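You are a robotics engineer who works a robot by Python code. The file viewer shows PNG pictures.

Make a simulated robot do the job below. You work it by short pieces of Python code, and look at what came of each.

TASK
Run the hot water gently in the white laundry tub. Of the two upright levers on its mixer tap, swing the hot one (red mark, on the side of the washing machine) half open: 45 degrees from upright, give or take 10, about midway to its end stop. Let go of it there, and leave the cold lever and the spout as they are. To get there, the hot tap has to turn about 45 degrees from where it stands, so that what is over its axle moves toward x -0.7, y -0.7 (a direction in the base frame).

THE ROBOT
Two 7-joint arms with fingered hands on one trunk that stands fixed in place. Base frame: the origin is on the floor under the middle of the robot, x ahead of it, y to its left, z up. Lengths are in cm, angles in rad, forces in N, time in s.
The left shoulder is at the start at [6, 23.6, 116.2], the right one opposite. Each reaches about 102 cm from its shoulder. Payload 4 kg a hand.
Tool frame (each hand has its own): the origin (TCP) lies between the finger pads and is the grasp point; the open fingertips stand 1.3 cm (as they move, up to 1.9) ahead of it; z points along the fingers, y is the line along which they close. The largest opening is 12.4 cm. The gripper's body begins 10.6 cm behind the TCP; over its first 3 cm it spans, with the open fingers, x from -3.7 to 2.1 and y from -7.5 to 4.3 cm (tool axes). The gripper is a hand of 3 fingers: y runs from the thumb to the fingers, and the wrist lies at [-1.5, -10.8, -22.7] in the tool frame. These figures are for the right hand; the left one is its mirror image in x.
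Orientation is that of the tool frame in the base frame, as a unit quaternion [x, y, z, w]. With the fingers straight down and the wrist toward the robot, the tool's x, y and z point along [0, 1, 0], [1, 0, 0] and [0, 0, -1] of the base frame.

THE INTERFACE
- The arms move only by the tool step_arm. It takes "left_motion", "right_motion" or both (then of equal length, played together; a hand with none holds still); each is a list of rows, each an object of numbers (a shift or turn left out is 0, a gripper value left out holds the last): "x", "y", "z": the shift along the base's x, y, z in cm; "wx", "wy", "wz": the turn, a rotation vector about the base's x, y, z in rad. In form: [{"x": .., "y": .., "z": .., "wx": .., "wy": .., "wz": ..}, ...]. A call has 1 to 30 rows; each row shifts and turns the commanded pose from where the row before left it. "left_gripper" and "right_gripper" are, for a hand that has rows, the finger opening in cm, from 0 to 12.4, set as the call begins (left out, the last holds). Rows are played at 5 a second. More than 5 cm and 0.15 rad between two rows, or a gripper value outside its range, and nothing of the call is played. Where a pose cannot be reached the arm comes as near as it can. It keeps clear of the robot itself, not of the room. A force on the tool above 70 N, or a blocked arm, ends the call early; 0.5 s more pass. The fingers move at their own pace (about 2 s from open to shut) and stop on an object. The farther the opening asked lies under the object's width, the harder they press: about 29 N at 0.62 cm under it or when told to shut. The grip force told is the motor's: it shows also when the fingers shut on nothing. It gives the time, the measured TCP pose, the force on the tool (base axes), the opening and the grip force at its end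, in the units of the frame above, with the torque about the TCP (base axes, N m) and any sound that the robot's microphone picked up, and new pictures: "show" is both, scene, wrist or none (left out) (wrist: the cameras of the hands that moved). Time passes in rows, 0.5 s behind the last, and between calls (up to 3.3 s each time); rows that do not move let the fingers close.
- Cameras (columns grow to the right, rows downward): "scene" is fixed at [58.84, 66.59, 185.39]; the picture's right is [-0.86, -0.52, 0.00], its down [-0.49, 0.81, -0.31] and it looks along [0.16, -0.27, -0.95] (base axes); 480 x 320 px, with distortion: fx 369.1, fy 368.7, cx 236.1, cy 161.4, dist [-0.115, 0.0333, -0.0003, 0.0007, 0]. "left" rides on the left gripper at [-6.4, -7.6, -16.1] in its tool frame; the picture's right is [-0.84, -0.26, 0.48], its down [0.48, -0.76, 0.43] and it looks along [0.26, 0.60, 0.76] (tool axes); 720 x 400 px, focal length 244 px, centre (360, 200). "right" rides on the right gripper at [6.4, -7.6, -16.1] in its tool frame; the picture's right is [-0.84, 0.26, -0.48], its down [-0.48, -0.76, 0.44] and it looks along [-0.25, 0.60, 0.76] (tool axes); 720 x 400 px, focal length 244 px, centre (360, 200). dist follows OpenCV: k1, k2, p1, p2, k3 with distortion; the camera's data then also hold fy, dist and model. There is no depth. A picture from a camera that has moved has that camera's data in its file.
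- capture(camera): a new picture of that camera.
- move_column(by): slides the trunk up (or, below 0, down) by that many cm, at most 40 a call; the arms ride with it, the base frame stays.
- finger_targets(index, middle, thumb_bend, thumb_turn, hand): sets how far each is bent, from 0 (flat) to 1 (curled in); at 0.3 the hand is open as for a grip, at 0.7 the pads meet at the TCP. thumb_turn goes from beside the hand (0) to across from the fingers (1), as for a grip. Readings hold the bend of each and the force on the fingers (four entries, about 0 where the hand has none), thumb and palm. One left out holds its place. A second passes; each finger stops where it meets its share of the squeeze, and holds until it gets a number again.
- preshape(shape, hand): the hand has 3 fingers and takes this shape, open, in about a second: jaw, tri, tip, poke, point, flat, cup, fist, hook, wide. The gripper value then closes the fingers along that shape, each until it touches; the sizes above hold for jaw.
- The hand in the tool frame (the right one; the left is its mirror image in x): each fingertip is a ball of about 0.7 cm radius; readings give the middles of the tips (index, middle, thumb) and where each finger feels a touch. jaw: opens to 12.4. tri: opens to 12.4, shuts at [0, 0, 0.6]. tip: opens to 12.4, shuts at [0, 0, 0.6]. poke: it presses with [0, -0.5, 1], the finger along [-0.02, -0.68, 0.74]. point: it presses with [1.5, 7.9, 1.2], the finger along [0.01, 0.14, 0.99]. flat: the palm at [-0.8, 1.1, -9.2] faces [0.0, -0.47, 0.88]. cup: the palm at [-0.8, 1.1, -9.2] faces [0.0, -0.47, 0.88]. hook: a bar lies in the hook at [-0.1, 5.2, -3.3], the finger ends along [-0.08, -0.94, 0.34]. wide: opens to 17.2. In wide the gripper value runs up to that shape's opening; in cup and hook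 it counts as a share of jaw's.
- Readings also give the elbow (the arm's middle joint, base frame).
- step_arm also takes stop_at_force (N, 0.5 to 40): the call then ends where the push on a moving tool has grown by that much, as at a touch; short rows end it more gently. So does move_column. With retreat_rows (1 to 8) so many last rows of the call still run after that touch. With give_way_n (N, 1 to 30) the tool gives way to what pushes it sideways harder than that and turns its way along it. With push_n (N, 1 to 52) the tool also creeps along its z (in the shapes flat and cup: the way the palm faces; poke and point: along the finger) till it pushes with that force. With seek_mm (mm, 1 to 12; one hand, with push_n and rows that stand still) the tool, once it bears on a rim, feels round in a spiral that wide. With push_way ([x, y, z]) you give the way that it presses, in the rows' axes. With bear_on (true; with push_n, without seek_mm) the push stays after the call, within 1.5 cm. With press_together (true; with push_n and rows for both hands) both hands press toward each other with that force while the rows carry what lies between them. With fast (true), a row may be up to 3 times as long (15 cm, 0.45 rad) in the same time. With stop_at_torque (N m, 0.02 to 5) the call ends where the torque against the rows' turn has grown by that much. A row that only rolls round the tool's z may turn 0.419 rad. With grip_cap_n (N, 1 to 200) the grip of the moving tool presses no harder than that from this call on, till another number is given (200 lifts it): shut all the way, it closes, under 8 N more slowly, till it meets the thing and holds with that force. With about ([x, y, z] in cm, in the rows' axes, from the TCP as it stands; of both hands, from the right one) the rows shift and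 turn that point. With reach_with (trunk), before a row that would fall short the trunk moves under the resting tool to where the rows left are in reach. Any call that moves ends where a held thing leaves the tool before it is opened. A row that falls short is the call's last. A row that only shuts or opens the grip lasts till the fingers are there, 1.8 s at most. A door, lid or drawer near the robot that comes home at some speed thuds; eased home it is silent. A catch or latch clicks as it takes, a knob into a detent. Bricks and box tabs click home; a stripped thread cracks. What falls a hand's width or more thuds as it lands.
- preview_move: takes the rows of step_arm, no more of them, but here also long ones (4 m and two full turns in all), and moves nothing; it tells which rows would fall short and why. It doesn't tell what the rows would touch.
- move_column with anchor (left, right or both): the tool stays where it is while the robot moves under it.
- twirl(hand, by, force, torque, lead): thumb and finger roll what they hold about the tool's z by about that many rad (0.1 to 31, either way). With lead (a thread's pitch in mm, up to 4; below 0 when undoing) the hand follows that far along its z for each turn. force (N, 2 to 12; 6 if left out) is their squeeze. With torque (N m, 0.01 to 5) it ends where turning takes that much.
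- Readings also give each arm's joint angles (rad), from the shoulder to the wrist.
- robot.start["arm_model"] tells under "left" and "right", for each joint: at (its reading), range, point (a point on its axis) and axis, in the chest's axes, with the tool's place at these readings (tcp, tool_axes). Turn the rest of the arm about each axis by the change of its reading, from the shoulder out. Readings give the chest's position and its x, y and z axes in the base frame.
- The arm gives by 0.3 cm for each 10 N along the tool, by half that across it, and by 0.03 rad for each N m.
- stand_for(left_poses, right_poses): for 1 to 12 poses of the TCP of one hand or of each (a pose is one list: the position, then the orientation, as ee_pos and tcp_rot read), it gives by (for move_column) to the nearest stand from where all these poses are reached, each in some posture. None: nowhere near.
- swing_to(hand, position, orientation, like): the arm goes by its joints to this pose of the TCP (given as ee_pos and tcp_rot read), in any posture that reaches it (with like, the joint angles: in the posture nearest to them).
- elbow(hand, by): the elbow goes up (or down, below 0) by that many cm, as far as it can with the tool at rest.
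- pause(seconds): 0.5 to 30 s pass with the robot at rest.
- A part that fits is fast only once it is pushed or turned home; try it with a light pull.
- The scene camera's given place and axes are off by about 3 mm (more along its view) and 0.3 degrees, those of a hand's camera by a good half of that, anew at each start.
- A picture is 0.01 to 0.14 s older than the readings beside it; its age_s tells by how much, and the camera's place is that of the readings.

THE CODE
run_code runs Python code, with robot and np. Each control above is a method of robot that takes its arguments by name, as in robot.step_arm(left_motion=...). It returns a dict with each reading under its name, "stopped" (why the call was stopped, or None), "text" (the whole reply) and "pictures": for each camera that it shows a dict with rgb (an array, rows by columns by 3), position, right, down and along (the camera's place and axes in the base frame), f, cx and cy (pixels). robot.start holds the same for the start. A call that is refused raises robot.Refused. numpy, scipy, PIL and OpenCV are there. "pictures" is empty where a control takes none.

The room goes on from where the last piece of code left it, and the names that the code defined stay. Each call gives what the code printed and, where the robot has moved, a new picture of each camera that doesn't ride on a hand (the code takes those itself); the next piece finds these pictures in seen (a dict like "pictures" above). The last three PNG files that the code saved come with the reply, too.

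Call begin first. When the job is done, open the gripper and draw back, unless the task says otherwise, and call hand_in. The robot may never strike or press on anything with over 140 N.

Request:
begin()

```text
The code runs in /workdir/runs/start0.
clock: 0.0
left_ee_pos: [43.52, 58.67, 118.88]
left_tcp_rot: [0.708, 0.707, -0.001, 0.0]
left_contact_force: [-0.2, -0.6, -1.0]
left_torque: [-0.02, 0.03, 0.0]
left_gripper_width: 12.36
left_gripper_force: 0.1
left_shape: jaw
left_bend: [0.3, 0.3, 0.3, 0.98]
left_finger forces: [0.1, 0.0, 0.0, 0.0, 0.1, 0.0]
left_fingertips: [[-0.81, 6.86, 0.54], [0.91, 6.87, 0.49], [0.03, -6.81, 0.15]]
left_joint angles: [0.632, -0.11, -0.122, 1.876, 0.316, 0.703, -1.047]
left_elbow: [5.57, 37.56, 153.69]
right_ee_pos: [65.35, 13.24, 114.26]
right_tcp_rot: [0.707, 0.708, -0.001, 0.0]
right_contact_force: [-1.0, 0.3, -0.3]
right_torque: [0.01, 0.02, 0.03]
right_gripper_width: 12.36
right_gripper_force: 0.0
right_shape: jaw
right_bend: [0.3, 0.3, 0.3, 0.98]
right_finger forces: [0.1, 0.0, 0.1, 0.0, 0.1, 0.0]
right_fingertips: [[0.83, 6.95, 0.52], [-0.95, 6.89, 0.51], [-0.06, -6.85, 0.17]]
right_joint angles: [-0.969, 0.81, -0.44, 1.424, -0.529, 0.695, 0.956]
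right_elbow: [25.23, -8.79, 147.94]
trunk travel left (down, up): [-52.5, 6.5]
chest position: [0.12, 0.24, 116.11]
chest axes: [[1.0, 0.0, -0.0014], [0.0, 1.0, -0.0015], [0.0014, 0.0015, 1.0]]
at 0 s; pictures: scene
```

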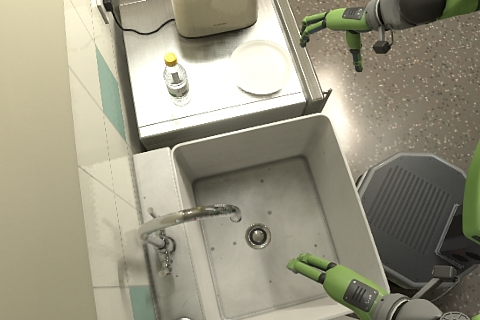

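```python
from PIL import Image
import json
print(robot.start.keys())
print(json.dumps(robot.start['arm_model'], default=str))
P={}
for c in ['scene','left','right']:
    r=robot.capture(camera=c)
    p=r['pictures'][c]; P[c]=p
    print(c,{k:v for k,v in p.items() if k!='rgb'})
    im=Image.fromarray(p['rgb'])
    if c=='scene': im=im.resize((1440,960),Image.LANCZOS)
    else: im=im.resize((1440,800),Image.LANCZOS)
    im.save(c+'.png')
```

```text
dict_keys(['stopped', 'text', 'clock', 'left_ee_pos', 'left_tcp_rot', 'left_contact_force', 'left_torque', 'left_gripper_width', 'left_gripper_force', 'left_shape', 'left_bend', 'left_finger forces', 'left_fingertips', 'left_joint angles', 'left_elbow', 'right_ee_pos', 'right_tcp_rot', 'right_contact_force', 'right_torque', 'right_gripper_width', 'right_gripper_force', 'right_shape', 'right_bend', 'right_finger forces', 'right_fingertips', 'right_joint angles', 'right_elbow', 'trunk travel left (down, up)', 'chest position', 'chest axes', 'pictures', 'arm_model'])
{"left": {"at": [0.63146, -0.10908, -0.1213, 1.87693, 0.31643, 0.70354, -1.0465], "range": [[-2.25147, 2.25147], [-1.46608, 2.05949], [-2.56563, 2.56563], [0.03491, 2.56563], [-2.86234, 2.86234], [-2.00713, 2.00713], [-3.00197, 3.00197]], "point": [[5.86, 17.5, -16.1], [5.83, 23.38, 0.07], [4.77, 26.71, 11.48], [5.13, 37.13, 37.58], [14.2, 45.64, 36.11], [32.34, 59.8, 25.72], [36.56, 59.81, 20.13]], "axis": [[-0.0013, 0.3415, 0.9399], [-0.5899, 0.7587, -0.2765], [0.0893, -0.279, -0.9562], [-0.6827, 0.6818, -0.2627], [-0.7184, -0.5608, 0.4117], [-0.6904, 0.5018, -0.5212], [-0.6032, -0.0016, 0.7976]], "slides": [false, false, false, false, false, false, false], "tcp": [43.14, 58.34, 3.06], "tool_axes": [[0.0001, 1.0, 0.0021], [1.0, -0.0001, 0.0018], [0.0018, 0.0021,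 -1.0]]}, "right": {"at": [-0.96866, 0.81001, -0.4407, 1.42332, -0.52918, 0.69429, 0.95592], "range": [[-2.25147, 2.25147], [-1.46608, 2.05949], [-2.56563, 2.56563], [0.03491, 2.56563], [-2.86234, 2.86234], [-2.00713, 2.00713], [-3.00197, 3.00197]], "point": [[5.86, -17.81, -16.16], [5.83, -23.74, 0.0], [10.71, -19.89, 10.18], [24.86, -9.01, 31.89], [35.05, -1.81, 30.88], [54.2, 11.42, 21.05], [58.42, 11.43, 15.47]], "axis": [[0.0013, 0.3443, -0.9389], [-0.8245, 0.5317, 0.1938], [0.409, 0.3229, 0.8535], [-0.5788, 0.8149, -0.031], [0.7579, 0.5236, -0.3892], [-0.6516, 0.5778, -0.4916], [0.6033, 0.0018, -0.7976]], "slides": [false, false, false, false, false, false, false], "tcp": [65.0, 12.98, -1.6], "tool_axes": [[-0.0001, 1.0, 0.0021], [1.0, 0.0001, 0.0018], [0.0018, 0.0021, -1.0]]}}
scene {'position': array([ 58.84,  66.59, 185.39]), 'right': array([-0.8552, -0.5182,  0.    ]), 'down': array([-0.4923,  0.8124, -0.3124]), 'along': array([ 0.1619, -0.2672, -0.95  ]), 'f': 369.1, 'cx': 236.1, 'cy': 161.4, 'fy': 368.7, 'dist': array([-0.115 ,  0.0333, -0.0003,  0.0007,  0.    ]), 'model': 'radial', 'age_s': 0.02}
left {'position': array([ 35.81,  52.33, 135.14]), 'right': array([-0.2571, -0.8381, -0.481 ]), 'down': array([-0.761 ,  0.4824, -0.4338]), 'along': array([ 0.5956,  0.2545, -0.7618]), 'f': 243.5, 'cx': 360.0, 'cy': 200.0, 'age_s': 0.047}
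right {'position': array([ 57.54,  19.54, 130.36]), 'right': array([ 0.257 , -0.8368,  0.4833]), 'down': array([-0.7608, -0.4837, -0.4328]), 'along': array([ 0.596 , -0.2565, -0.7609]), 'f': 243.5, 'cx': 360.0, 'cy': 200.0, 'age_s': 0.018}
at 0 s; pictures: scene.png, left.png, right.png
```

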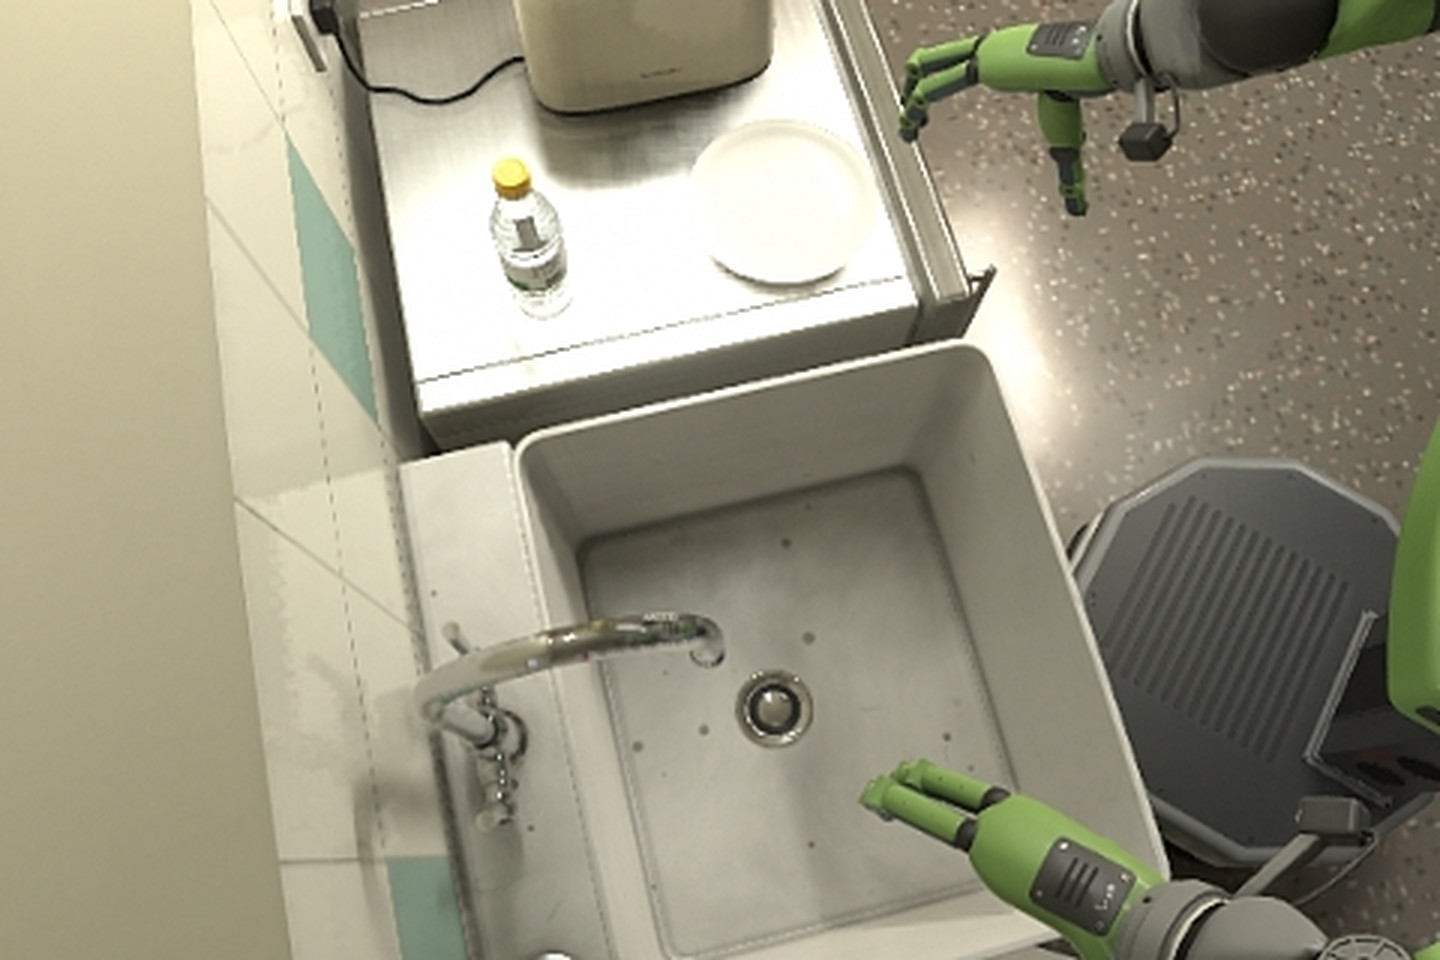

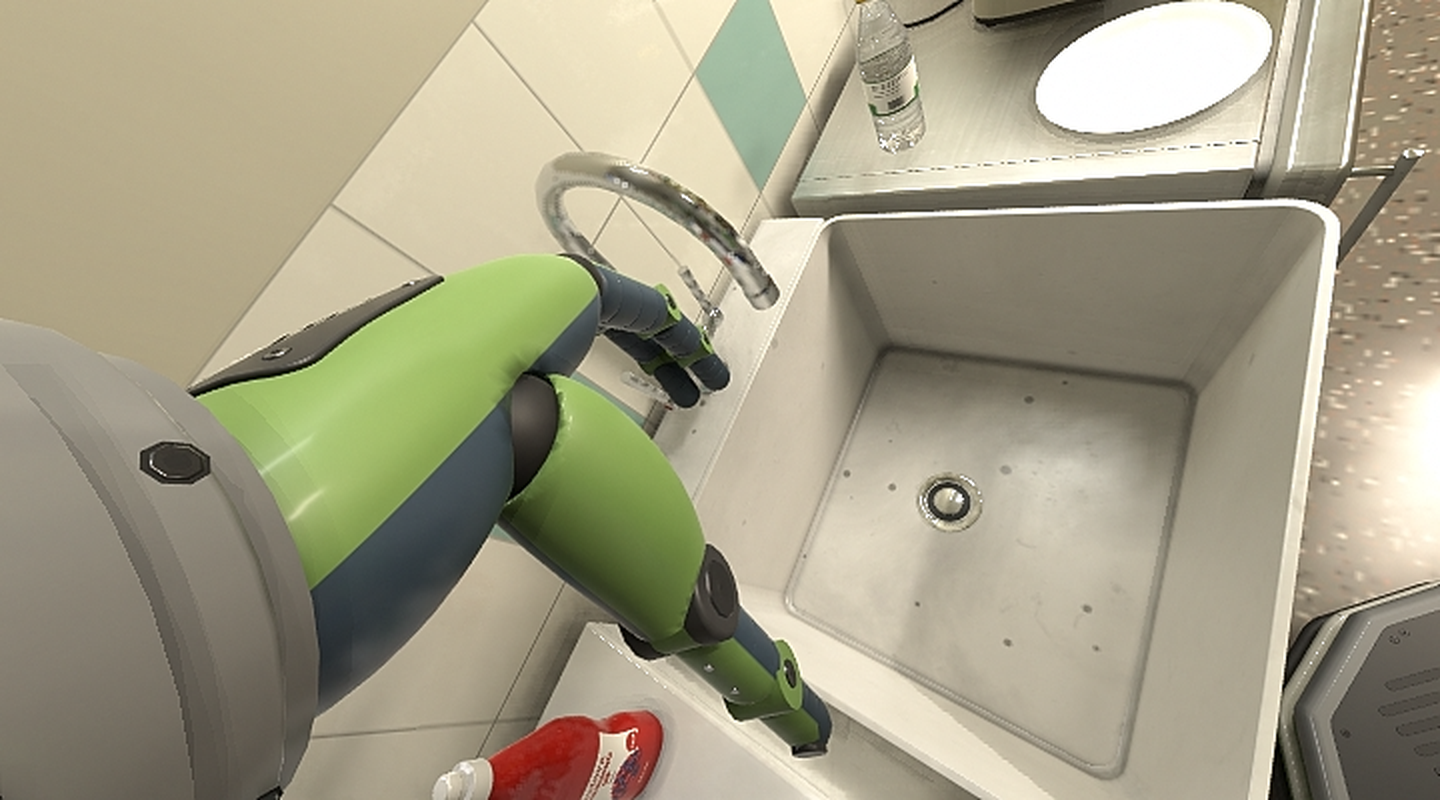

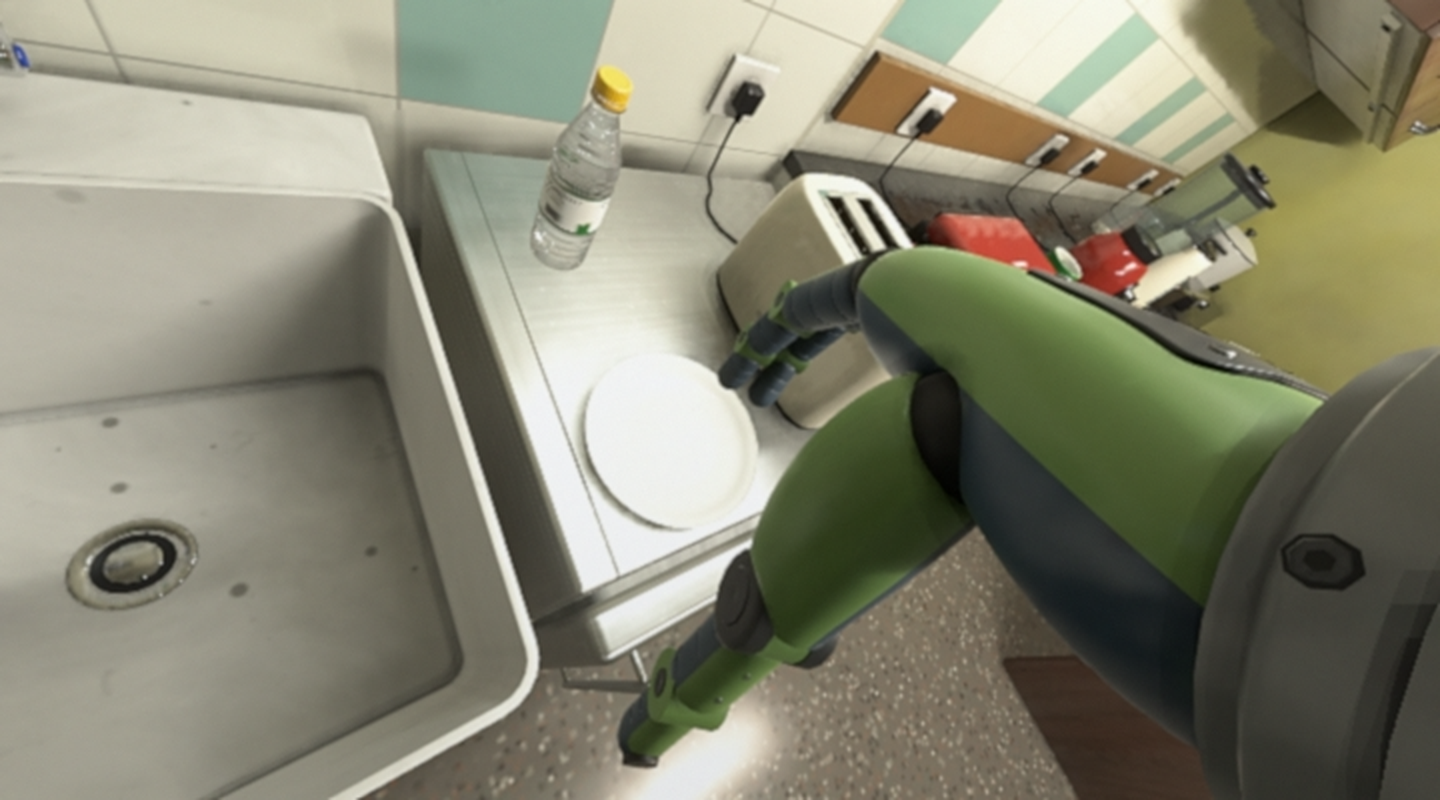

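```python
import cv2
from scipy.spatial.transform import Rotation as Rot
np.set_printoptions(precision=2,suppress=True)
def ray(p,u,v):
    if 'dist' in p and p.get('dist') is not None:
        K=np.array([[p['f'],0,p['cx']],[0,p.get('fy',p['f']),p['cy']],[0,0,1]])
        x,y=cv2.undistortPoints(np.array([[[u,v]]],float),K,np.array(p['dist']))[0,0]
    else:
        x=(u-p['cx'])/p['f'];y=(v-p['cy'])/p['f']
    d=x*np.array(p['right'])+y*np.array(p['down'])+np.array(p['along'])
    return np.array(p['position'],float),d/np.linalg.norm(d)
def proj(p,X):
    d=np.array(X,float)-p['position']
    c=np.array([d@p['right'],d@p['down'],d@p['along']])
    if 'dist' in p and p.get('dist') is not None:
        K=np.array([[p['f'],0,p['cx']],[0,p.get('fy',p['f']),p['cy']],[0,0,1]])
        return cv2.projectPoints(c[None],np.zeros(3),np.zeros(3),K,np.array(p['dist']))[0][0,0]
    return np.array([p['cx']+p['f']*c[0]/c[2],p['cy']+p['f']*c[1]/c[2]])
def tri(obs):
    A=np.zeros((3,3));b=np.zeros(3);rs=[]
    for p,u,v in obs:
        o,d=ray(p,u,v);M=np.eye(3)-np.outer(d,d);A+=M;b+=M@o;rs.append((o,M))
    X=np.linalg.solve(A,b)
    return X,[round(float(np.linalg.norm(M@(X-o))),2) for o,M in rs]
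def onz(p,u,v,z):
    o,d=ray(p,u,v);return o+d*(z-o[2])/d[2]
def crop(p,box,s,name):
    im=Image.fromarray(p['rgb']).crop(box);im=im.resize((im.width*s,im.height*s),Image.BICUBIC);im.save(name)
S,L,R_=P['scene'],P['left'],P['right']
print('drain',tri([(S,774/3,708/3),(L,950/2,501/2),(R_,133/2,563/2)]))
print('spout end',tri([(S,707/3,655/3),(L,765/2,298/2)]))
print('cold top',tri([(S,452/3,630/3),(L,684/2,271/2)]))
print('hot top',tri([(S,487/3,822/3),(L,627/2,378/2)]))
print('ledge corner',tri([(S,508/3,441/3),(L,824/2,219/2),(R_,392/2,203/2)]))
print('ledge corner back',tri([(S,399/3,465/3),(L,762/2,221/2),(R_,366/2,116/2)]))
crop(S,(120,190,260,300),8,'a.png')
crop(L,(250,60,420,240),6,'b.png')
```

```text
drain (array([59.6 , 49.42, 54.64]), [0.63, 0.25, 0.48])
spout end (array([ 65.74,  55.41, 105.88]), [0.03, 0.03])
cold top (array([84.69, 63.43, 98.6 ]), [0.19, 0.19])
hot top (array([73.9 , 74.18, 98.74]), [0.15, 0.15])
ledge corner (array([94.7 , 44.79, 84.66]), [0.33, 0.17, 0.42])
ledge corner back (array([102.22,  52.57,  85.31]), [0.37, 0.27, 0.16])
at 0 s; pictures: a.png, b.png
```

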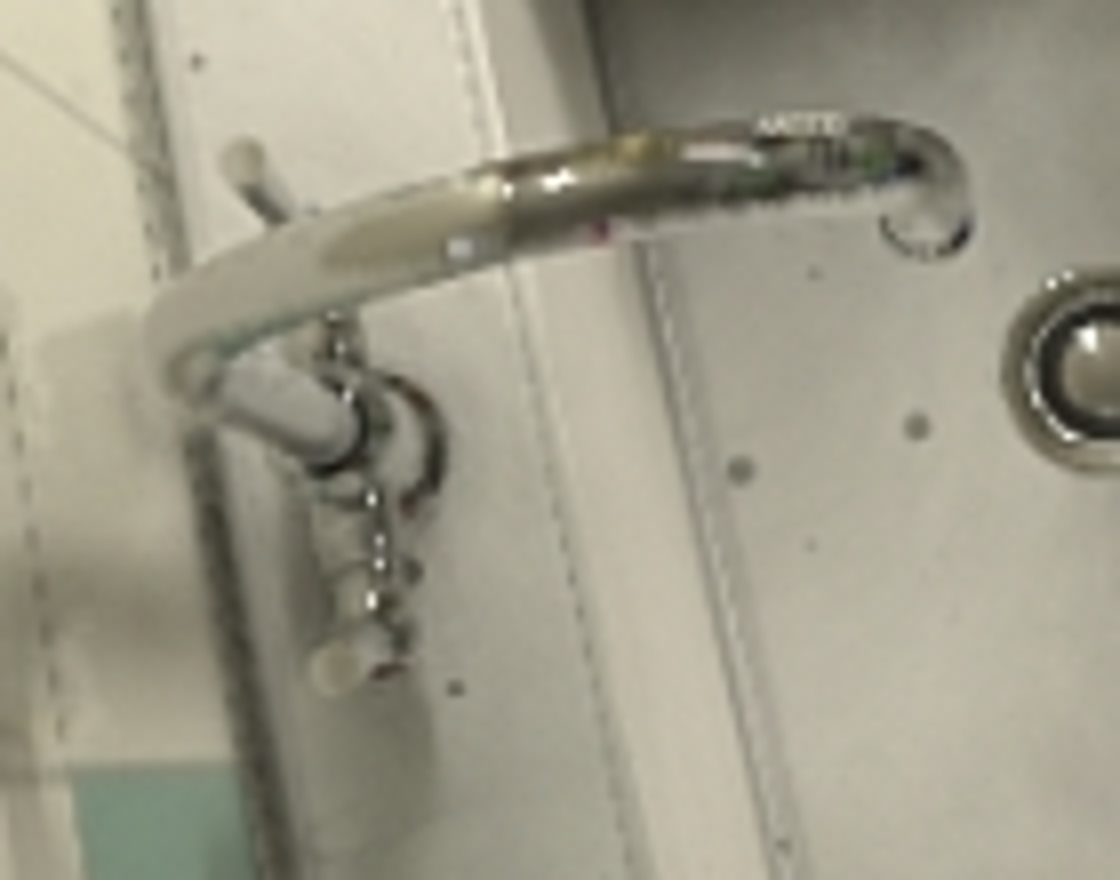

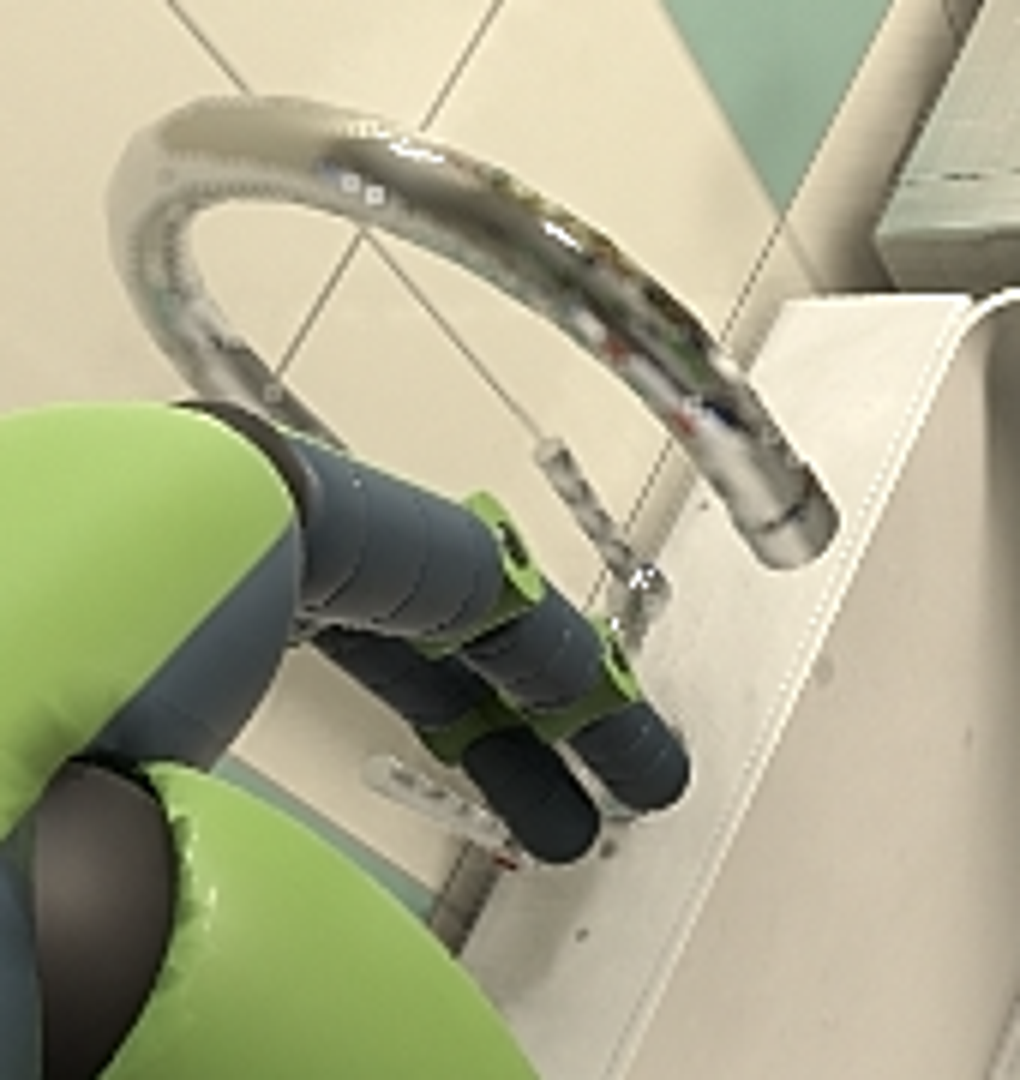

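```python
N=np.array([1,1,0])/2**.5; A=np.array([-1,1,0])/2**.5; Z=np.array([0,0,1.])
def loc(X): X=np.array(X);return np.array([X@N,X@A,X[2]])
def glob(n,a,z): return n*N+a*A+z*Z
X,e=tri([(S,550/3,975/3),(L,455/2,785/2)]);print('cap',X,loc(X),e)
for nm,(u,v) in dict(bottle=(640,750),wmcorner=(590,623),wm2=(830,800)).items():
    X=onz(L,u/2,v/2,85);print(nm,X,loc(X))
# wall: tile crossing
X,e=tri([(S,287/3,135/3),(L,755/2,0)]);print(loc(X),e)
X,e=tri([(S,378/3,422/3),(L,761/2,191/2),(R_,398/2,97/2)]);print('wall',loc(X),e)
X,e=tri([(S,387/3,857/3),(L,573/2,375/2)]);print('wall',loc(X),e)
def ori(head,tilt,lean=0):
    h=np.radians(head);t=np.radians(tilt)
    f=np.array([np.cos(h),np.sin(h),0]);x=np.array([-np.sin(h),np.cos(h),0])
    z=np.sin(t)*f-np.cos(t)*Z;y=np.cross(z,x)
    return Rot.from_rotvec(-f*np.radians(lean))*Rot.from_matrix(np.c_[x,y,z])
state={'r':robot.start}
def pose(r=None):
    r=r or state['r'];return np.array(r['left_ee_pos']),Rot.from_quat(r['left_tcp_rot'])
def rows_to(p1,R1,p0=None,R0=None,ds=2.0,da=0.08):
    if p0 is None:p0,R0=pose()
    d=np.array(p1)-p0;w=(R1*R0.inv()).as_rotvec()
    n=max(1,int(np.ceil(max(np.linalg.norm(d)/ds,np.linalg.norm(w)/da))))
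    return [dict(zip(['x','y','z','wx','wy','wz'],map(float,np.r_[d,w]/n))) for _ in range(n)]
def show(r):
    state['r']=r
    print('stopped',r['stopped'],'t',r['clock'])
    for k in r:
        if k.startswith('left_') or 'sound' in k: print(' ',k,r[k])
    print('  loc',loc(r['left_ee_pos']))
Rv=ori(10,20)
pv=glob(93,8,110);print(pv)
rows=rows_to(pv,Rv);print(len(rows))
print(robot.preview_move(left_motion=rows)['text'])
```

```text
cap [ 51.09  79.23 114.07] [ 92.15  19.9  114.07] [11.91, 11.91]
bottle [40.39 89.58 85.  ] [91.9  34.78 85.  ]
wmcorner [54.84 94.46 85.  ] [105.57  28.02  85.  ]
wm2 [32.23 71.19 85.  ] [73.13 27.55 85.  ]
[111.71 -59.82 104.29] [1.35, 1.35]
wall [110.06 -38.55  87.94] [0.62, 0.16, 0.51]
wall [112.44   1.5   99.82] [0.55, 0.55]
[ 60.1   71.42 110.  ]
12
every row is in reach
left fingertips at the last pose, as now bent (base frame): [[66.6, 71.7, 112.0], [66.3, 73.3, 112.1], [53.6, 70.2, 107.6]]
at 0 s; pictures: scene
```

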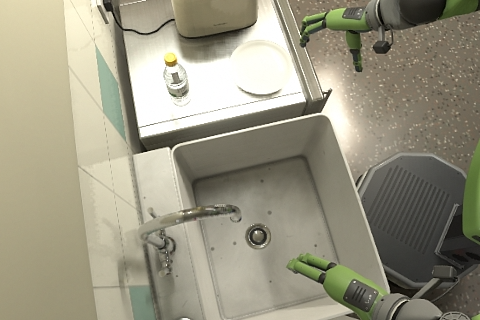

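```python
for z in (85,90,95,100): print(loc(onz(S,550/3,958/3,z)))
def save(p,name,s=2):
    im=Image.fromarray(p['rgb']);im.resize((im.width*s,im.height*s),Image.LANCZOS).save(name)
rows=rows_to(glob(84,17,119),ori(35,15))
print(robot.preview_move(left_motion=rows)['text'])
r=robot.step_arm(left_motion=rows,show='both');show(r)
L2=r['pictures']['left'];save(L2,'l.png');save(r['pictures']['scene'],'s.png',3)
```

```text
[104.13  11.61  85.  ]
[103.36  11.31  90.  ]
[102.59  11.    95.  ]
[101.82  10.7  100.  ]
every row is in reach
left fingertips at the last pose, as now bent (base frame): [[53.2, 74.6, 120.4], [52.3, 76.0, 120.4], [41.8, 67.6, 117.1]]
stopped None t 3.2
  left_ee_pos [47.19, 71.24, 119.09]
  left_tcp_rot [0.458, 0.879, 0.116, 0.06]
  left_contact_force [0.2, -1.2, 0.6]
  left_torque [-0.02, 0.01, -0.06]
  left_gripper_width 12.36
  left_gripper_force 0.0
  left_shape jaw
  left_bend [0.3, 0.3, 0.3, 0.98]
  left_finger forces [0.1, 0.1, 0.0, 0.1, 0.0, 0.0]
  left_fingertips [[-0.81, 6.86, 0.54], [0.91, 6.87, 0.49], [0.03, -6.81, 0.15]]
  left_joint angles [0.7, -0.028, -0.129, 1.852, 0.257, 0.187, -0.595]
  left_elbow [7.57, 39.16, 153.0]
  loc [ 83.74  17.01 119.09]
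at 3 s; pictures: scene, l.png, s.png
```

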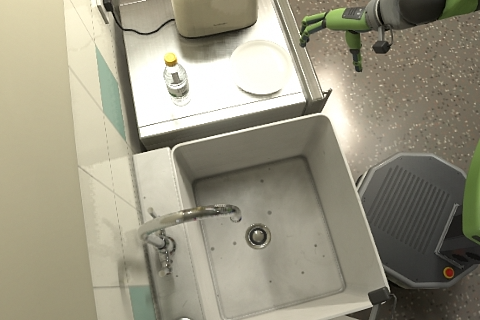

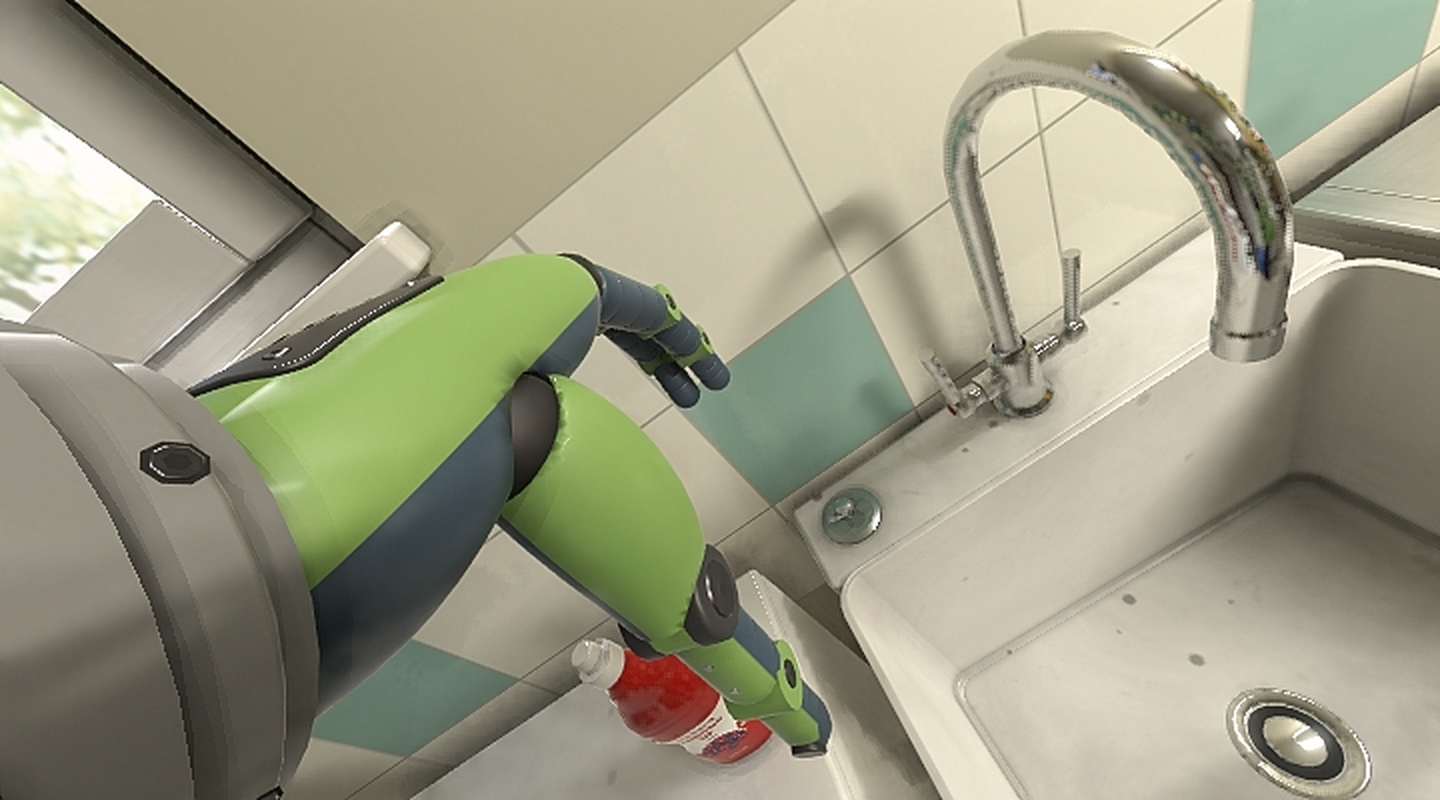

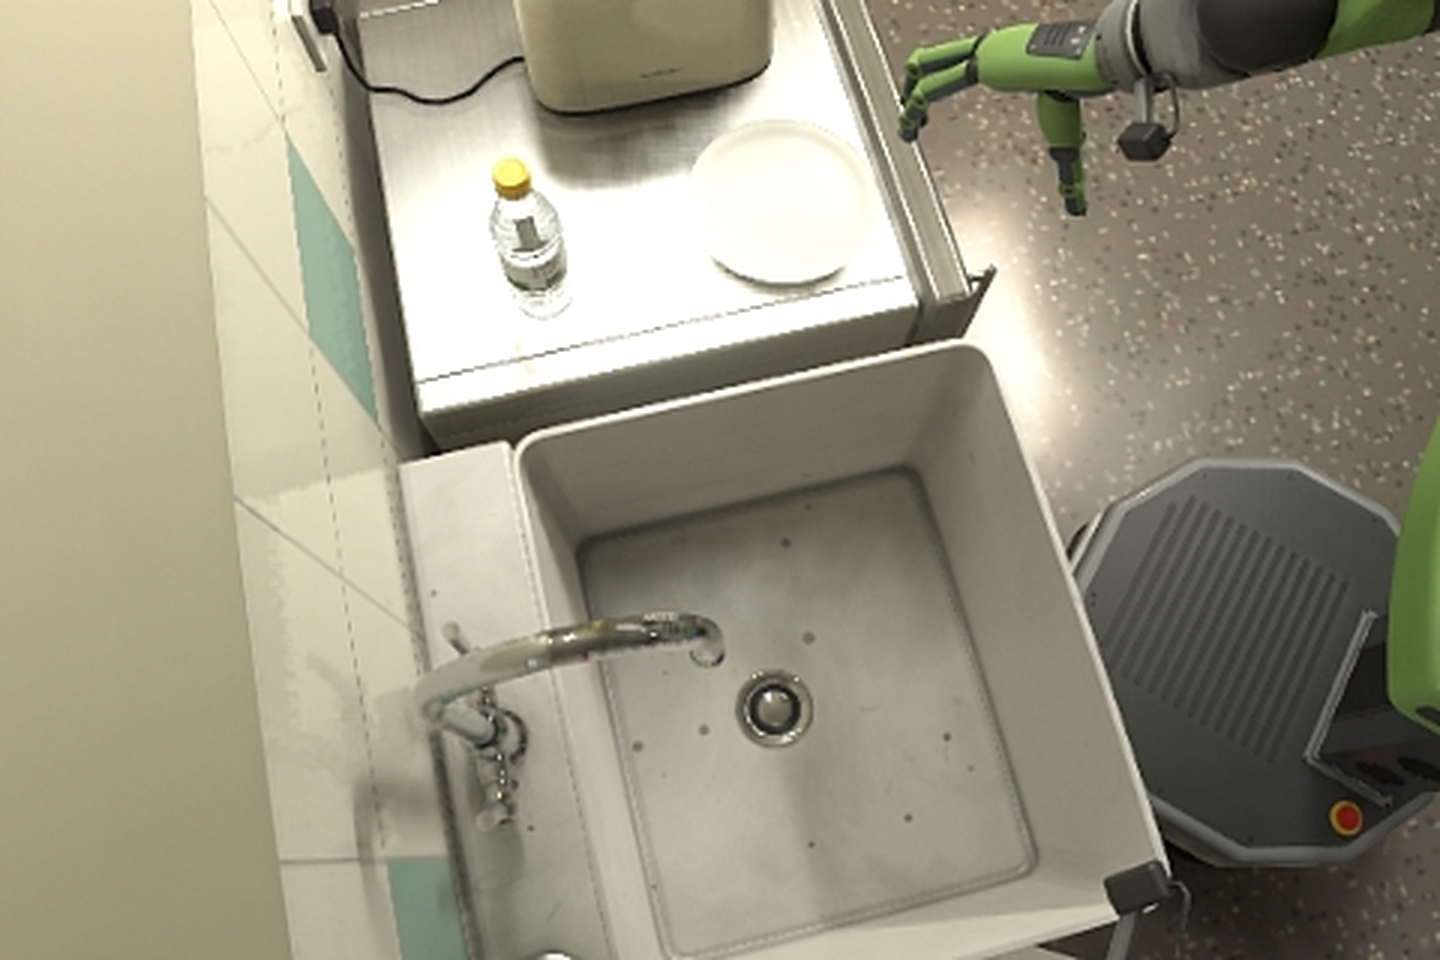

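```python
X,e=tri([(L,455/2,785/2),(L2,590/2,655/2)]);print('bottle cap',loc(X),e)
rows=rows_to(glob(95,12,103),ori(20,20))
print(robot.preview_move(left_motion=rows)['text'])
r=robot.step_arm(left_motion=rows,left_gripper=5.0,show='both');show(r)
L3=r['pictures']['left'];save(L3,'l.png');print(loc(L3['position']))
u,v=proj(L3,glob(104.7,0,95));print(u,v)
box3=(int(u)-60,int(v)-60,int(u)+80,int(v)+50);print(box3)
crop(L3,box3,8,'a.png')
crop(L2,(440,110,560,220),8,'b.png')
```

```text
bottle cap [ 92.89  35.59 105.44] [0.03, 0.03]
every row is in reach
left fingertips at the last pose, as now bent (base frame): [[65.3, 77.3, 105.0], [64.7, 78.9, 105.0], [52.8, 73.6, 100.5]]
stopped None t 6.0
  left_ee_pos [58.75, 75.71, 103.02]
  left_tcp_rot [0.564, 0.807, 0.143, 0.098]
  left_contact_force [-0.3, 0.2, 0.5]
  left_torque [0.0, 0.02, -0.01]
  left_gripper_width 4.99
  left_gripper_force 0.2
  left_shape jaw
  left_bend [0.54, 0.54, 0.54, 1.0]
  left_finger forces [0.0, 0.0, 0.1, 0.1, 0.1, 0.0]
  left_fingertips [[-0.88, 3.14, 0.48], [0.96, 3.21, 0.49], [-0.01, -3.33, 0.73]]
  left_joint angles [1.052, 0.452, 0.232, 1.606, 1.614, 0.244, -2.206]
  left_elbow [17.36, 51.74, 142.07]
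  loc [ 95.08  11.99 103.02]
[ 80.86  11.61 115.56]
432.55030310793455 188.20980864609504
(372, 128, 512, 238)
at 6 s; pictures: scene, l.png, a.png, b.png
```

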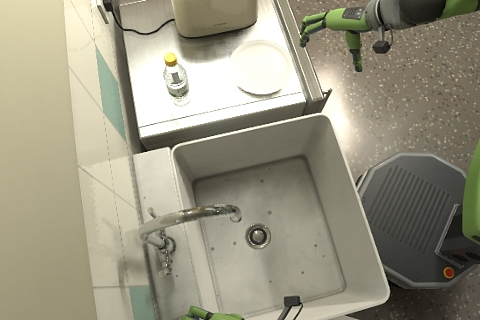

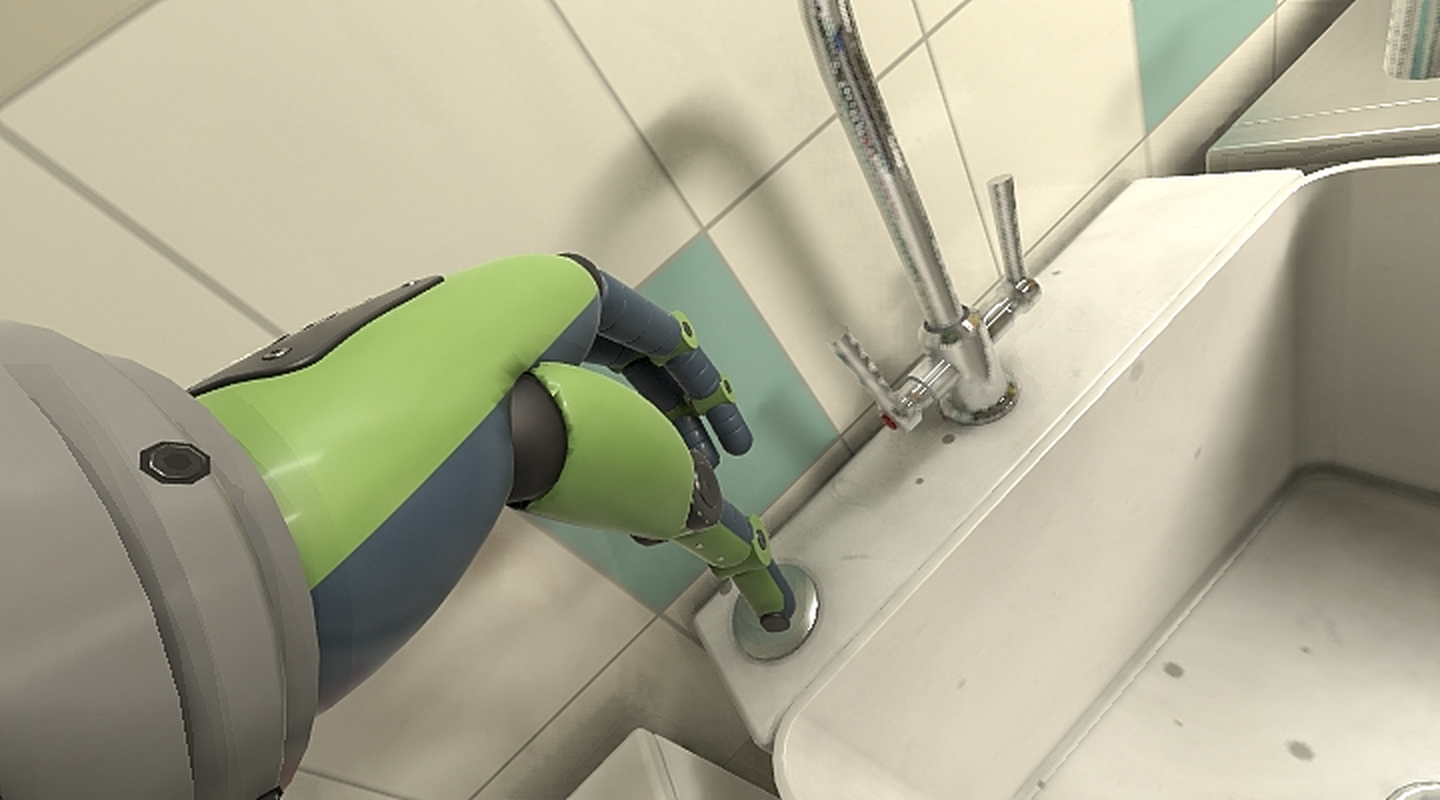

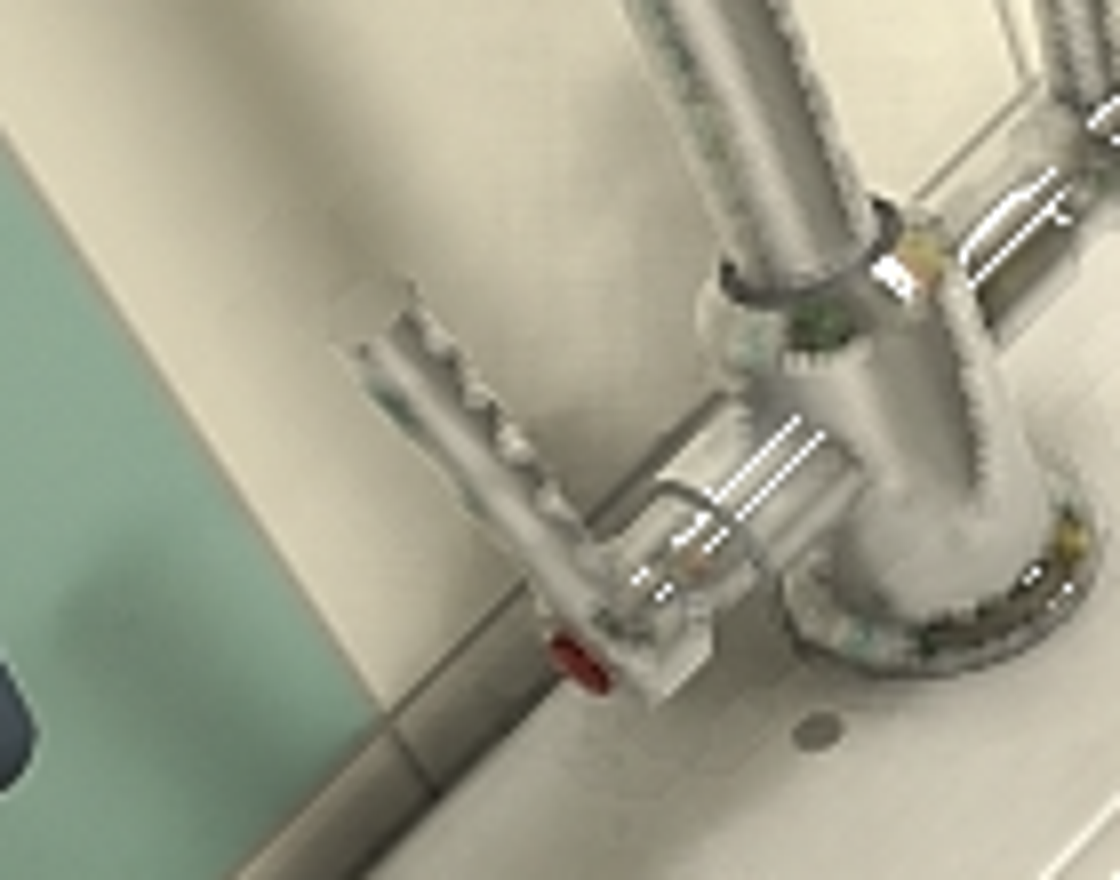

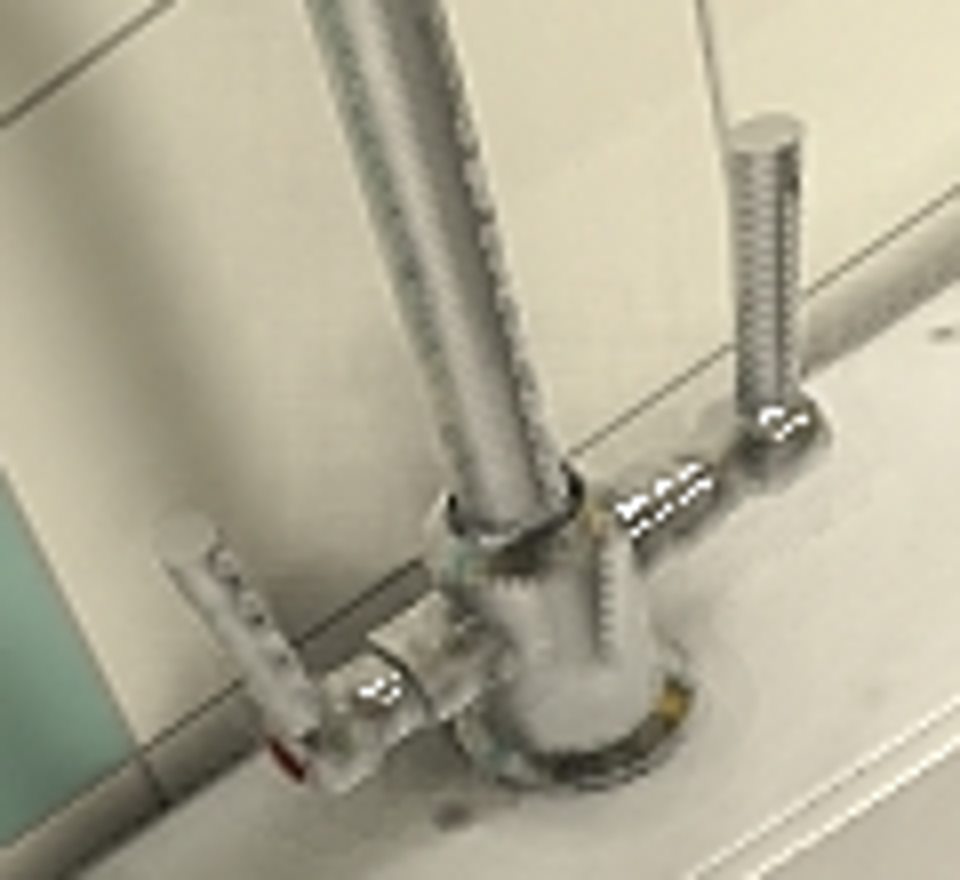

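```python
a3=lambda x,y:(L3,372+x/8,128+y/8)
a2=lambda x,y:(L2,440+x/8,110+y/8)
a1=lambda x,y:(L,250+x/6,60+y/6)
aS=lambda x,y:(S,120+x/8-.5,190+y/8-.5)
def T(nm,obs):
    X,e=tri(obs);print(nm,X,loc(X),e);return X
top=T('hot top',[a3(372,316),a2(187,537),a1(375,773),aS(337,668)])
T('hot top wrist only',[a3(372,316),a2(187,537),a1(375,773)])
red=T('red',[a3(581,663),a2(288,760),a1(506,862)])
T('cold top',[(L3,1000/2,180/2),a2(765,133),a1(548,447),aS(243,158)])
T('spot',[a3(818,731),a2(452,816),a1(608,850),aS(411,571)])
T('wall tile',[(L3,705/2,231/2),(L2,848/2,274/2),(S,387/3-.5,857/3-.5)])
T('wall tile2',[(L3,840/2,435/2),(L2,916/2,408/2)])
T('lever root',[a3(590,590),a2(298,715)])
T('spout end',[(L2,1248/2,345/2),a1(795,545),aS(925,220)])
for a in (0.3,0,-0.5):
  for p in (L2,L3): print(proj(p,glob(104.7,a,90.5)))
```

```text
hot top [74.06 74.25 98.86] [104.87   0.14  98.86] [0.06, 0.05, 0.28, 0.35]
hot top wrist only [73.75 74.24 99.08] [104.65   0.34  99.08] [0.08, 0.12, 0.14]
red [73.81 74.06 90.6 ] [104.56   0.17  90.6 ] [0.01, 0.05, 0.05]
cold top [84.87 63.47 98.85] [104.89 -15.13  98.85] [0.02, 0.12, 0.17, 0.27]
spot [76.22 71.49 84.91] [104.45  -3.34  84.91] [0.02, 0.1, 0.21, 0.32]
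wall tile [ 76.94  79.17 107.58] [110.39   1.58 107.58] [0.17, 0.18, 0.35]
wall tile2 [76.45 79.03 87.79] [109.95   1.83  87.79] [0.08, 0.08]
lever root [74.41 73.55 91.71] [104.62  -0.61  91.71] [0.07, 0.07]
spout end [ 65.94  55.31 105.53] [ 85.74  -7.52 105.53] [0.17, 0.35, 0.19]
[475.09 205.5 ]
[443.52 211.68]
[476.34 204.65]
[444.98 210.23]
[478.44 203.23]
[447.41 207.82]
at 6 s; pictures: none, as the robot has not moved
```

```python
HUB=glob(104.62,-0.7,90.6)
G=glob(104.68,0.05,97.3)
Rg=Rot.from_rotvec(-N*np.radians(6))*ori(20,24)
print(Rg.as_matrix())
def pts(p,R):
    for nm,t in dict(cam=[-6.4,-7.6,-16.1],wrist=[1.5,-10.8,-22.7],kn=[0,6,-5],kn2=[-2.4,6,-5],kn3=[2.8,6,-5],thumb=[0,-5.5,-5]).items(): print('  ',nm,loc(p+R.apply(t)))
pts(G,Rg)
def arc(p,R,deg,n):
    rows=[];w=-A*np.radians(deg)/n
    for i in range(n):
        p2=HUB+Rot.from_rotvec(w).apply(p-HUB)
        rows.append(dict(zip(['x','y','z','wx','wy','wz'],map(float,np.r_[p2-p,w]))))
        p=p2;R=Rot.from_rotvec(w)*R
    return rows,p,R
ar,pe,Re=arc(G,Rg,45,12);print(loc(pe));pts(pe,Re)
pre=G+np.array([0,0,5.])+0.5*A
rows=rows_to(pre,Rg)+rows_to(G,Rg,pre,Rg)+ar
print(len(rows));pr=robot.preview_move(left_motion=rows);print(pr)
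AM=robot.start['arm_model']['left']
def fk(q,r=None):
    r=r or state['r']
    Rm=np.eye(3);t=np.zeros(3);ps=[]
    for i in range(7):
        pt=np.array(AM['point'][i]);ax=np.array(AM['axis'][i]);ps.append(Rm@pt+t)
        Ri=Rot.from_rotvec(ax/np.linalg.norm(ax)*(q[i]-AM['at'][i])).as_matrix()
        t=t+Rm@(pt-Ri@pt);Rm=Rm@Ri
    C=np.array(r['chest axes']).T;c=np.array(r['chest position'])
    return c+C@(Rm@np.array(AM['tcp'])+t),Rot.from_matrix(C@Rm@np.array(AM['tool_axes']).T),[c+C@p for p in ps]
from scipy.optimize import least_squares
def ik(p,R,q0,elb=None):
    def f(q):
        a,b,ps=fk(q)
        return np.r_[a-p,(b*R.inv()).as_rotvec()*30,0.05*(q-q0),0.05*(q[2]-q00[2])*20]
    return least_squares(f,q0).x
q00=np.array(state['r']['left_joint angles']);print(fk(q00)[0])
for flip in (0,1):
    q=q00.copy()
    if flip: q[4]-=np.pi;q[5]*=-1;q[6]+=np.pi
    q=ik(pre,Rg,q);print(q)
    for d in (0,10,20,30,45):
        _,p,R=arc(G,Rg,d,1);q=ik(p,R,q);print(d,q,loc(fk(q)[2][3]))
```

```text
[[-0.34  0.83  0.45]
 [ 0.94  0.34  0.07]
 [-0.09  0.44 -0.89]]
   cam [ 89.75   1.17 108.86]
   wrist [ 88.    11.14 112.57]
   kn [107.8   -0.67 104.42]
   kn2 [106.79  -2.83 104.65]
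   kn3 [108.99   1.86 104.16]
   thumb [98.28  3.26 99.31]
[99.92  0.05 95.38]
   cam [81.19  1.17 93.  ]
   wrist [77.34 11.14 94.39]
   kn [ 97.1   -0.67 102.63]
   kn2 [ 96.22  -2.83 102.07]
   kn3 [ 98.12   1.86 103.27]
   thumb [93.98  3.26 92.28]
23
{'stopped': None, 'text': 'every row is in reach\nleft fingertips at the last pose, as now bent (base frame): [[72.8, 70.1, 97.9], [72.1, 71.6, 98.3], [69.8, 71.2, 92.2]]', 'every row is in reach': '', 'left fingertips at the last pose, as now bent (base frame)': [[72.8, 70.1, 97.9], [72.1, 71.6, 98.3], [69.8, 71.2, 92.2]], 'pictures': {}}
[ 58.62  75.62 103.25]
[ 0.87  0.72  0.23  1.24  1.6   0.19 -2.08]
0 [ 0.88  0.8   0.23  1.24  1.9   0.22 -2.41] [ 57.1   19.59 131.67]
10 [ 0.9   0.77  0.23  1.4   2.44  0.45 -3.03] [ 56.6   20.48 132.36]
20 [ 0.93  0.79  0.23  1.51  2.54  0.71 -3.23] [ 56.76  21.12 131.66]
30 [ 0.95  0.83  0.23  1.56  2.55  0.96 -3.36] [ 57.43  21.57 129.75]
45 [ 0.98  0.96  0.23  1.55  2.48  1.29 -3.5 ] [ 58.79  21.9  124.96]
[ 0.87  0.72  0.23  1.24 -1.54 -0.19  1.06]
0 [ 0.88  0.8   0.23  1.24 -1.24 -0.22  0.74] [ 57.09  19.59 131.67]
10 [ 0.9   0.77  0.23  1.4  -0.71 -0.45  0.12] [ 56.6   20.48 132.37]
20 [ 0.93  0.79  0.23  1.51 -0.6  -0.71 -0.09] [ 56.76  21.12 131.67]
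30 [ 0.95  0.83  0.23  1.56 -0.59 -0.96 -0.22] [ 57.42  21.57 129.76]
45 [ 0.98  0.96  0.23  1.55 -0.67 -1.29 -0.36] [ 58.79  21.9  124.97]
at 6 s; pictures: scene
```

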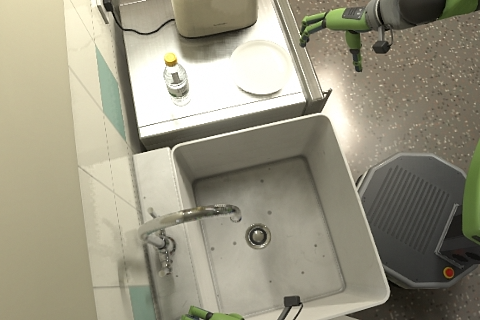

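```python
pf=glob(88,16,119)
r=robot.step_arm(left_motion=rows_to(pf,Rg),left_gripper=4.0);show(r)
q=np.array(r['left_joint angles']);q2=q.copy();q2[4]-=np.pi;q2[5]*=-1;q2[6]+=np.pi
print(q2)
for s in np.linspace(0,1,7):
    p,R,_=fk(q+(q2-q)*s);print(loc(p),loc(p+R.apply([-6.4,-7.6,-16.1])))
```

```text
stopped None t 8.3
  left_ee_pos [50.91, 73.66, 118.99]
  left_tcp_rot [0.549, 0.802, 0.161, 0.172]
  left_contact_force [0.3, -1.6, 0.0]
  left_torque [-0.02, 0.02, -0.01]
  left_gripper_width 4.08
  left_gripper_force 0.1
  left_shape jaw
  left_bend [0.57, 0.57, 0.56, 1.0]
  left_finger forces [0.0, 0.0, 0.0, 0.1, 0.1, 0.0]
  left_fingertips [[-0.85, 2.72, 0.48], [0.88, 2.71, 0.47], [-0.04, -2.76, 0.78]]
  left_joint angles [1.115, 0.099, 0.154, 1.749, 1.377, 0.501, -1.794]
  left_elbow [9.95, 43.38, 150.67]
  loc [ 88.08  16.09 118.99]
[ 1.11  0.1   0.15  1.75 -1.76 -0.5   1.35]
[ 87.82  16.04 119.21] [ 72.84  17.21 130.72]
[ 85.99  20.61 115.16] [ 73.46  18.08 129.12]
[ 86.73  25.53 114.7 ] [ 74.91  19.3  128.1 ]
[ 89.28  27.94 116.97] [ 76.34  20.01 128.27]
[ 91.69  26.24 119.92] [ 76.71  19.51 129.3 ]
[ 91.65  21.24 121.1 ] [ 75.39  18.19 130.28]
[ 87.82  16.04 119.21] [ 72.85  17.21 130.72]
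at 8 s; pictures: scene
```

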